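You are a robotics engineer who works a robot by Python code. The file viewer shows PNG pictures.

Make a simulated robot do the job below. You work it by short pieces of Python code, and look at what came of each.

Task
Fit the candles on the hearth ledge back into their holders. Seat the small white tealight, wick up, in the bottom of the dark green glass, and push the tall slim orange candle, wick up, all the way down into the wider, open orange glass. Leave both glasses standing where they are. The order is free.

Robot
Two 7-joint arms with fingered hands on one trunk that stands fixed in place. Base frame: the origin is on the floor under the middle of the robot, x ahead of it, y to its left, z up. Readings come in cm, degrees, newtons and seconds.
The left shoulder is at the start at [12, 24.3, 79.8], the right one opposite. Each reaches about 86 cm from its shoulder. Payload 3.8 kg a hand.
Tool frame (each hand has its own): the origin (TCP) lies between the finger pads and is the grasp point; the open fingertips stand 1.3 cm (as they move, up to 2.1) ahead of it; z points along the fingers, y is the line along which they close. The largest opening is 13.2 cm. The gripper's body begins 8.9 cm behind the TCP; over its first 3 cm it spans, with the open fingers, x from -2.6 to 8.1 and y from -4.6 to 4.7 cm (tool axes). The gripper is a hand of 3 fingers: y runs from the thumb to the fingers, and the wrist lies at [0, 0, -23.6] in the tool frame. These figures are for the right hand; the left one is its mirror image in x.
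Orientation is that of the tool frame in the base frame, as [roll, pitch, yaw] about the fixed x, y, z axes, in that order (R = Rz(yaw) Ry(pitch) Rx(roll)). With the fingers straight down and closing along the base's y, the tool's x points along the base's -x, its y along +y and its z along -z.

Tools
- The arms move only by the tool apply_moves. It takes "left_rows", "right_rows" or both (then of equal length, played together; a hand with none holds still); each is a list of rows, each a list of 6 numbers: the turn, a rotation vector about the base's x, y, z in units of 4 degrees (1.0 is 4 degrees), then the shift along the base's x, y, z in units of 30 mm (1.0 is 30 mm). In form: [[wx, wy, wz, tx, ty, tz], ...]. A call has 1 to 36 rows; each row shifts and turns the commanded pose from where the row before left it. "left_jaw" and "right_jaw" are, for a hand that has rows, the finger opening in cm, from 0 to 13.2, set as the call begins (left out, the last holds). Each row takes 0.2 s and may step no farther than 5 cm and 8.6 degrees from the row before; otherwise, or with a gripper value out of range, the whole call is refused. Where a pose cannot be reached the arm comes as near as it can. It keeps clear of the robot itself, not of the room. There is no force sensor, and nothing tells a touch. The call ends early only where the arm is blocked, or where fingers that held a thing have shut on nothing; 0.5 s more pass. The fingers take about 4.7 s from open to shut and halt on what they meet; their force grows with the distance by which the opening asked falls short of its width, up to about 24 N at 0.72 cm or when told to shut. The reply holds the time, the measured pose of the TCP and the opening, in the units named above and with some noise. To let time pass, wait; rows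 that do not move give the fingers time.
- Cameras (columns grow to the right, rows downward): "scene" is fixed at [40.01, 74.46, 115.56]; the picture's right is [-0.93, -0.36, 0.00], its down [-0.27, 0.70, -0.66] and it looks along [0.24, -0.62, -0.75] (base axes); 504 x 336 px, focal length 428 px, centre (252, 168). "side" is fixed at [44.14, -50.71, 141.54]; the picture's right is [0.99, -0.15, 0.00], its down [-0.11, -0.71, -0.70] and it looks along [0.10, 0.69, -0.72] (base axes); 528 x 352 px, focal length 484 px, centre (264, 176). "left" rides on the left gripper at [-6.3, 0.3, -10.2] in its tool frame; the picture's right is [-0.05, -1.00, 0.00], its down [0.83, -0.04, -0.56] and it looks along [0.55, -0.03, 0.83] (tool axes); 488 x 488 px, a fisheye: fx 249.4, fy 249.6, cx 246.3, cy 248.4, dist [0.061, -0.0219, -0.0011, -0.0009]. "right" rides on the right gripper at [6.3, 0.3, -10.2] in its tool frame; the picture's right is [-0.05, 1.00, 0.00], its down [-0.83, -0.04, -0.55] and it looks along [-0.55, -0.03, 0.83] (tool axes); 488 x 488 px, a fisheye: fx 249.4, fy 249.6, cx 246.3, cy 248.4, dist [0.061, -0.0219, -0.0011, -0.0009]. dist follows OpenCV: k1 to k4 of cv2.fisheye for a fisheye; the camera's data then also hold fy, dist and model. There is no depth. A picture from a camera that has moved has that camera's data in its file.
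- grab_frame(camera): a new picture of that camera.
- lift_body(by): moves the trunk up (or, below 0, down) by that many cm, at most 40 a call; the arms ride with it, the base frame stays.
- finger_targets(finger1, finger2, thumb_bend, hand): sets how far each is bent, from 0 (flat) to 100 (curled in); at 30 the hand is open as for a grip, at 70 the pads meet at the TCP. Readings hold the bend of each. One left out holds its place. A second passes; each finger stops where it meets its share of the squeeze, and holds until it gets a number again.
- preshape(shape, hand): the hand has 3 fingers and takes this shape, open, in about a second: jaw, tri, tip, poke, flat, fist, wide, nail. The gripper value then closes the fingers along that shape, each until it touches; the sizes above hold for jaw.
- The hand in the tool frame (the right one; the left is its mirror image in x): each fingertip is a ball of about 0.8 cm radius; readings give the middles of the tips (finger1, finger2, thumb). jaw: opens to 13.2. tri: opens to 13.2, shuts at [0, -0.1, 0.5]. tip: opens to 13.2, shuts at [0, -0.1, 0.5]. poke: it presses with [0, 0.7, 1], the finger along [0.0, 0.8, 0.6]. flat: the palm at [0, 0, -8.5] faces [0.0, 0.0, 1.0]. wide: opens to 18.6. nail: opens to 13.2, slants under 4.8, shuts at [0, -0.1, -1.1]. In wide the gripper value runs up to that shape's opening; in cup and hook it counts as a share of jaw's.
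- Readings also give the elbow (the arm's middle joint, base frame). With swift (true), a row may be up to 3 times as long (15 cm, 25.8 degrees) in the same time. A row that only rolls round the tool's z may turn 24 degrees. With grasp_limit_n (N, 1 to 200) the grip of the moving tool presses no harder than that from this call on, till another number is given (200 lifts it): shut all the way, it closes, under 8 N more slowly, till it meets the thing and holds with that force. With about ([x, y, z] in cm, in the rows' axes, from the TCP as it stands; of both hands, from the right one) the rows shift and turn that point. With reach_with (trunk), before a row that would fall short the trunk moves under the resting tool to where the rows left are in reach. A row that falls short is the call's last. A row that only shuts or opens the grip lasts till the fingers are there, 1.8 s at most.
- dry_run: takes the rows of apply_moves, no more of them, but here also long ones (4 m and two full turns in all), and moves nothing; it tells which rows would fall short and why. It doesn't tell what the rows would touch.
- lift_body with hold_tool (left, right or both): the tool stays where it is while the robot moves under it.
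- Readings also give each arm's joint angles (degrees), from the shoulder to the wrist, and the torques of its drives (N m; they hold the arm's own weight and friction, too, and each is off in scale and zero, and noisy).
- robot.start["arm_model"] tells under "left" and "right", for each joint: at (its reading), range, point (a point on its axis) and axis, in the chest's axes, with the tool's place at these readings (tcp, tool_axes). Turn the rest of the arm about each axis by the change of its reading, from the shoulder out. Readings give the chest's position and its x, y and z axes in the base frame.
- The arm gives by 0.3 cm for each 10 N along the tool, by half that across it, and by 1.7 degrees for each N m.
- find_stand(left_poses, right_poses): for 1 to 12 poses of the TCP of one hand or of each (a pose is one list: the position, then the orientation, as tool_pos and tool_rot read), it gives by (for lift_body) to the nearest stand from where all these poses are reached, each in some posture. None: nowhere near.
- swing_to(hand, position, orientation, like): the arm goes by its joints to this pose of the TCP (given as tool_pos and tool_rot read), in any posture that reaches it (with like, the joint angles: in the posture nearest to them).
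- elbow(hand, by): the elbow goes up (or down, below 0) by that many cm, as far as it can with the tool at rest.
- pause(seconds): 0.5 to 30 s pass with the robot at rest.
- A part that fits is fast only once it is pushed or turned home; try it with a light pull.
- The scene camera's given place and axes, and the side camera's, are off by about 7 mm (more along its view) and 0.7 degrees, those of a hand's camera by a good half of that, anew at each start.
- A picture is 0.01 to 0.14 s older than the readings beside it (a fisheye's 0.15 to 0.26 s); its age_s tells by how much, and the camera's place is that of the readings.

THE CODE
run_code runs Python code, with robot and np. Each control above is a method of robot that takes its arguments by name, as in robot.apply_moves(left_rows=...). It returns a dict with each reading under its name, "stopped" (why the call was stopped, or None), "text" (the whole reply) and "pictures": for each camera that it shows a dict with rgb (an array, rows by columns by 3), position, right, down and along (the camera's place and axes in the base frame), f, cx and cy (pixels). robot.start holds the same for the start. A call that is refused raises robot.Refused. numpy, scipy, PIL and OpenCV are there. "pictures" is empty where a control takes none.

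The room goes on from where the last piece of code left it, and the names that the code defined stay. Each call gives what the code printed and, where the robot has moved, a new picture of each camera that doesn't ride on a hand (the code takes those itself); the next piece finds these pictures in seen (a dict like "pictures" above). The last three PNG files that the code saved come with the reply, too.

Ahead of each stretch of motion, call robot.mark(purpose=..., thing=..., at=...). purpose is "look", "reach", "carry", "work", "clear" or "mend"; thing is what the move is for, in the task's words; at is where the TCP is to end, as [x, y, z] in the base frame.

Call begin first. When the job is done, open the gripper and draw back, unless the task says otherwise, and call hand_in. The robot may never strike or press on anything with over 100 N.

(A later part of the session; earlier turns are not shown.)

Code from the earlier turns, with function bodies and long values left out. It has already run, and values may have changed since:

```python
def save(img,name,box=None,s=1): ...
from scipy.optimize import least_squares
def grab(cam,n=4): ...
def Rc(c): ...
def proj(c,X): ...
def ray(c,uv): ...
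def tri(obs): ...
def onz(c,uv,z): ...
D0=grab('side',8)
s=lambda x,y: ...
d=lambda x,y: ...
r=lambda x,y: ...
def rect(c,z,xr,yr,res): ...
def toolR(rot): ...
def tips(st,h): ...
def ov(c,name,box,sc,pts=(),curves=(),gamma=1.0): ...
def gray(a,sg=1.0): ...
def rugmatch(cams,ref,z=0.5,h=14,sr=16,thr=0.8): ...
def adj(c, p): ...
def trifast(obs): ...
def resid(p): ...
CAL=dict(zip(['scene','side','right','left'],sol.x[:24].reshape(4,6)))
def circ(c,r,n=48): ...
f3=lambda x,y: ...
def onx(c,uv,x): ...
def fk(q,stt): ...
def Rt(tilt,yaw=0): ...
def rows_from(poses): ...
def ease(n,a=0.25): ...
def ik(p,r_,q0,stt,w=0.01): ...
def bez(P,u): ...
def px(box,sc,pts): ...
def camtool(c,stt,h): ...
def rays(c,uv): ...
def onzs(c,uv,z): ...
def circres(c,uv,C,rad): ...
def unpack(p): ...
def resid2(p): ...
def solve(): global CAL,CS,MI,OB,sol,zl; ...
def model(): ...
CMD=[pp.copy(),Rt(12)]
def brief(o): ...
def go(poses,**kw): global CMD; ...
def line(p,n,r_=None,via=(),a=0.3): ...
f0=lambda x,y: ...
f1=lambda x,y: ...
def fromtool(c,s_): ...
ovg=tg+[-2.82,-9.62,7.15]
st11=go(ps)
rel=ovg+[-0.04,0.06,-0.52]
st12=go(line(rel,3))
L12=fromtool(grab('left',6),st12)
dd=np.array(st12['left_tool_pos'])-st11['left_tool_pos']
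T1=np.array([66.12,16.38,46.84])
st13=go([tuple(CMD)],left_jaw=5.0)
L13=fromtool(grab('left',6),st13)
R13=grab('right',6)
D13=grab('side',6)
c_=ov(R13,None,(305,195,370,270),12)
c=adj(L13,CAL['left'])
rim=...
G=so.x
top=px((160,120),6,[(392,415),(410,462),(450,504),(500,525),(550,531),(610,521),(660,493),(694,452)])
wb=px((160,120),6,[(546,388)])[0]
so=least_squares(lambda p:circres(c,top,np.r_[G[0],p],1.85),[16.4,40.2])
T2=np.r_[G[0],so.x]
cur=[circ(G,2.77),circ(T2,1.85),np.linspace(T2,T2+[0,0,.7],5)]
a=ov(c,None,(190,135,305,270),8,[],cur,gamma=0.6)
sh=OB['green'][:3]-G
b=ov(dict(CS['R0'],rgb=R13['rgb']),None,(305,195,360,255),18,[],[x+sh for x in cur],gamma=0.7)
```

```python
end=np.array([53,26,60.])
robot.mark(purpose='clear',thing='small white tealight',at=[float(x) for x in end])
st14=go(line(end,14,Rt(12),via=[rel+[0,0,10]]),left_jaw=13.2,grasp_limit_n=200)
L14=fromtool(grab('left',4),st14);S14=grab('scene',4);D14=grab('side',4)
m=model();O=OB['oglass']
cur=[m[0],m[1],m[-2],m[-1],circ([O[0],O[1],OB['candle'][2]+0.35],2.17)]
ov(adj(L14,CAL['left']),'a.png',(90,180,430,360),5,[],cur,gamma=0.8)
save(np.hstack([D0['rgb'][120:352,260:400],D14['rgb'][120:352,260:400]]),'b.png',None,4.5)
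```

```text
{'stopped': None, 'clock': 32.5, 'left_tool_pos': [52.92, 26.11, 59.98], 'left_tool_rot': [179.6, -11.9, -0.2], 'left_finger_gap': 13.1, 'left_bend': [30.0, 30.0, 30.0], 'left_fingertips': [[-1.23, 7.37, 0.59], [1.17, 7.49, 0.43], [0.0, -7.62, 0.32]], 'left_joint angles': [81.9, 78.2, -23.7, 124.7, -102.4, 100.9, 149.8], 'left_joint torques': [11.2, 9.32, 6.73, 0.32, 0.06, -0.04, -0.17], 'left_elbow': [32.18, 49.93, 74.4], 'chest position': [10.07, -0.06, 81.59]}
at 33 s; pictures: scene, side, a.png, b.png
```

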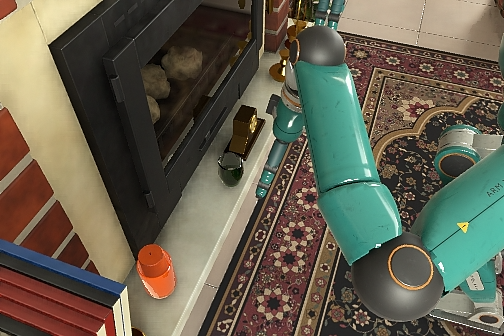

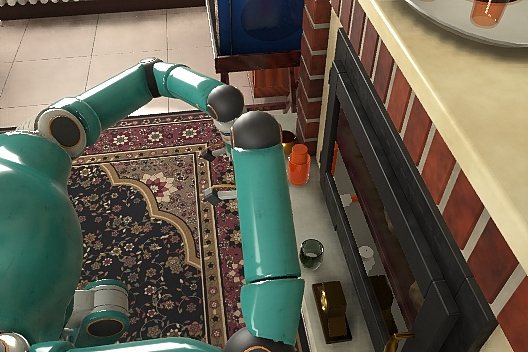

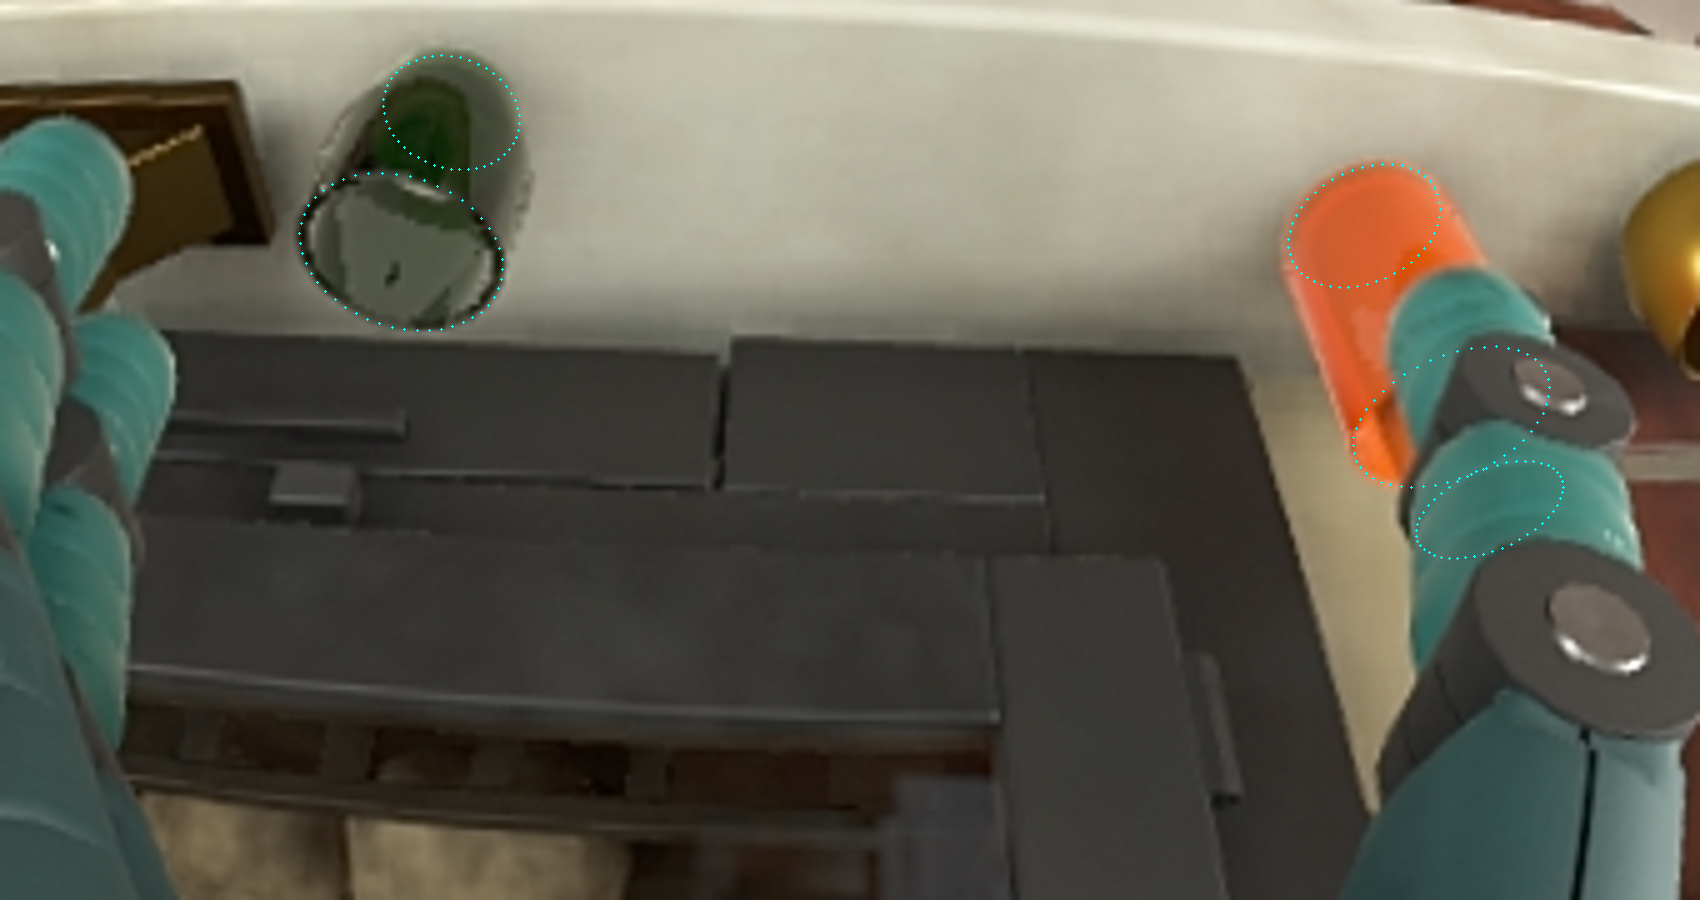

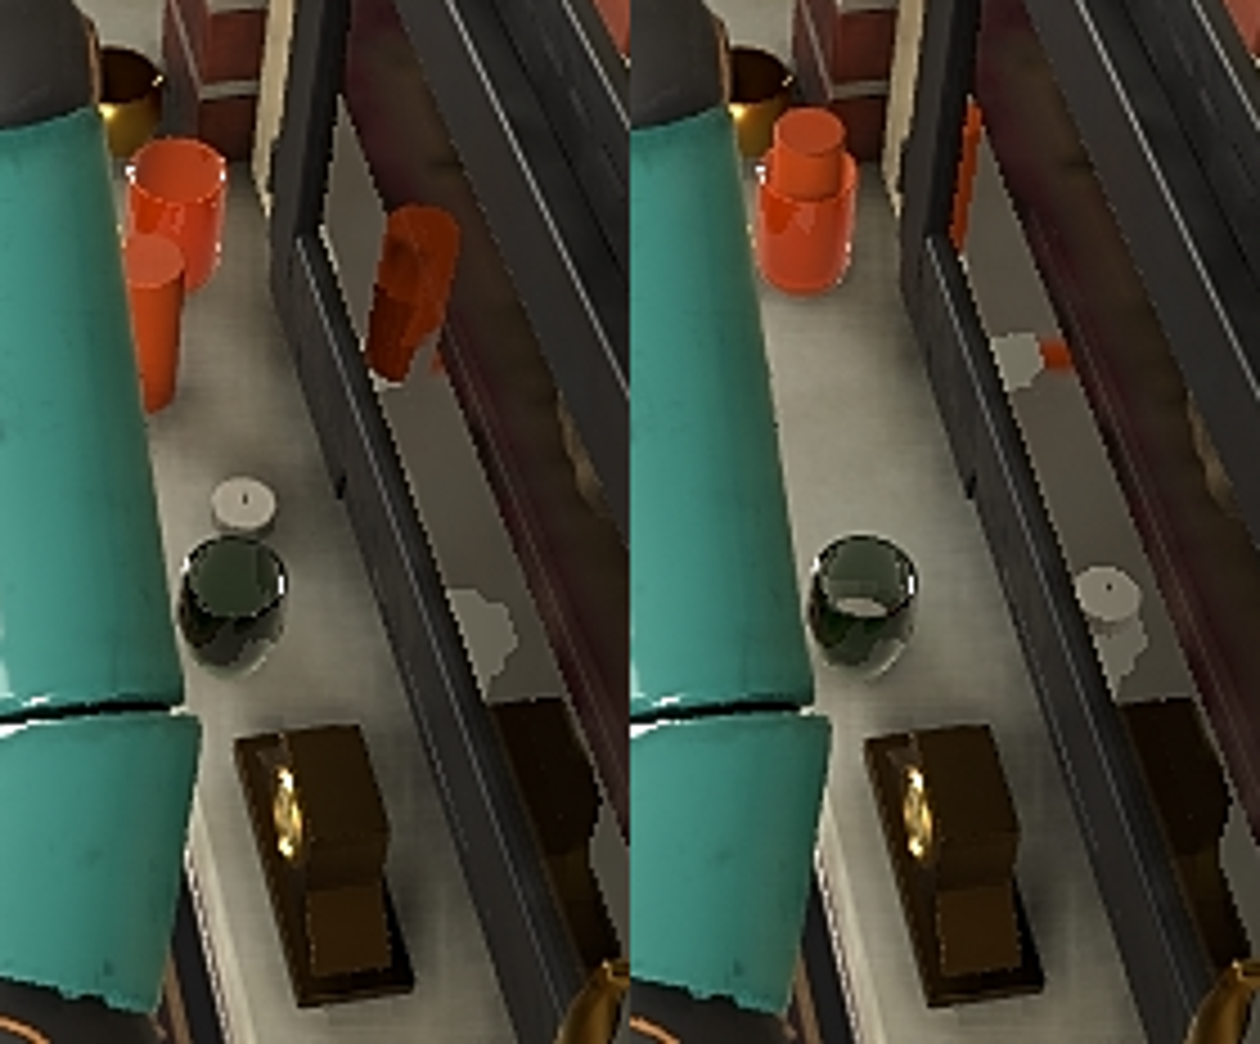

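Request:
hand_in()

```text
Handed in.
```

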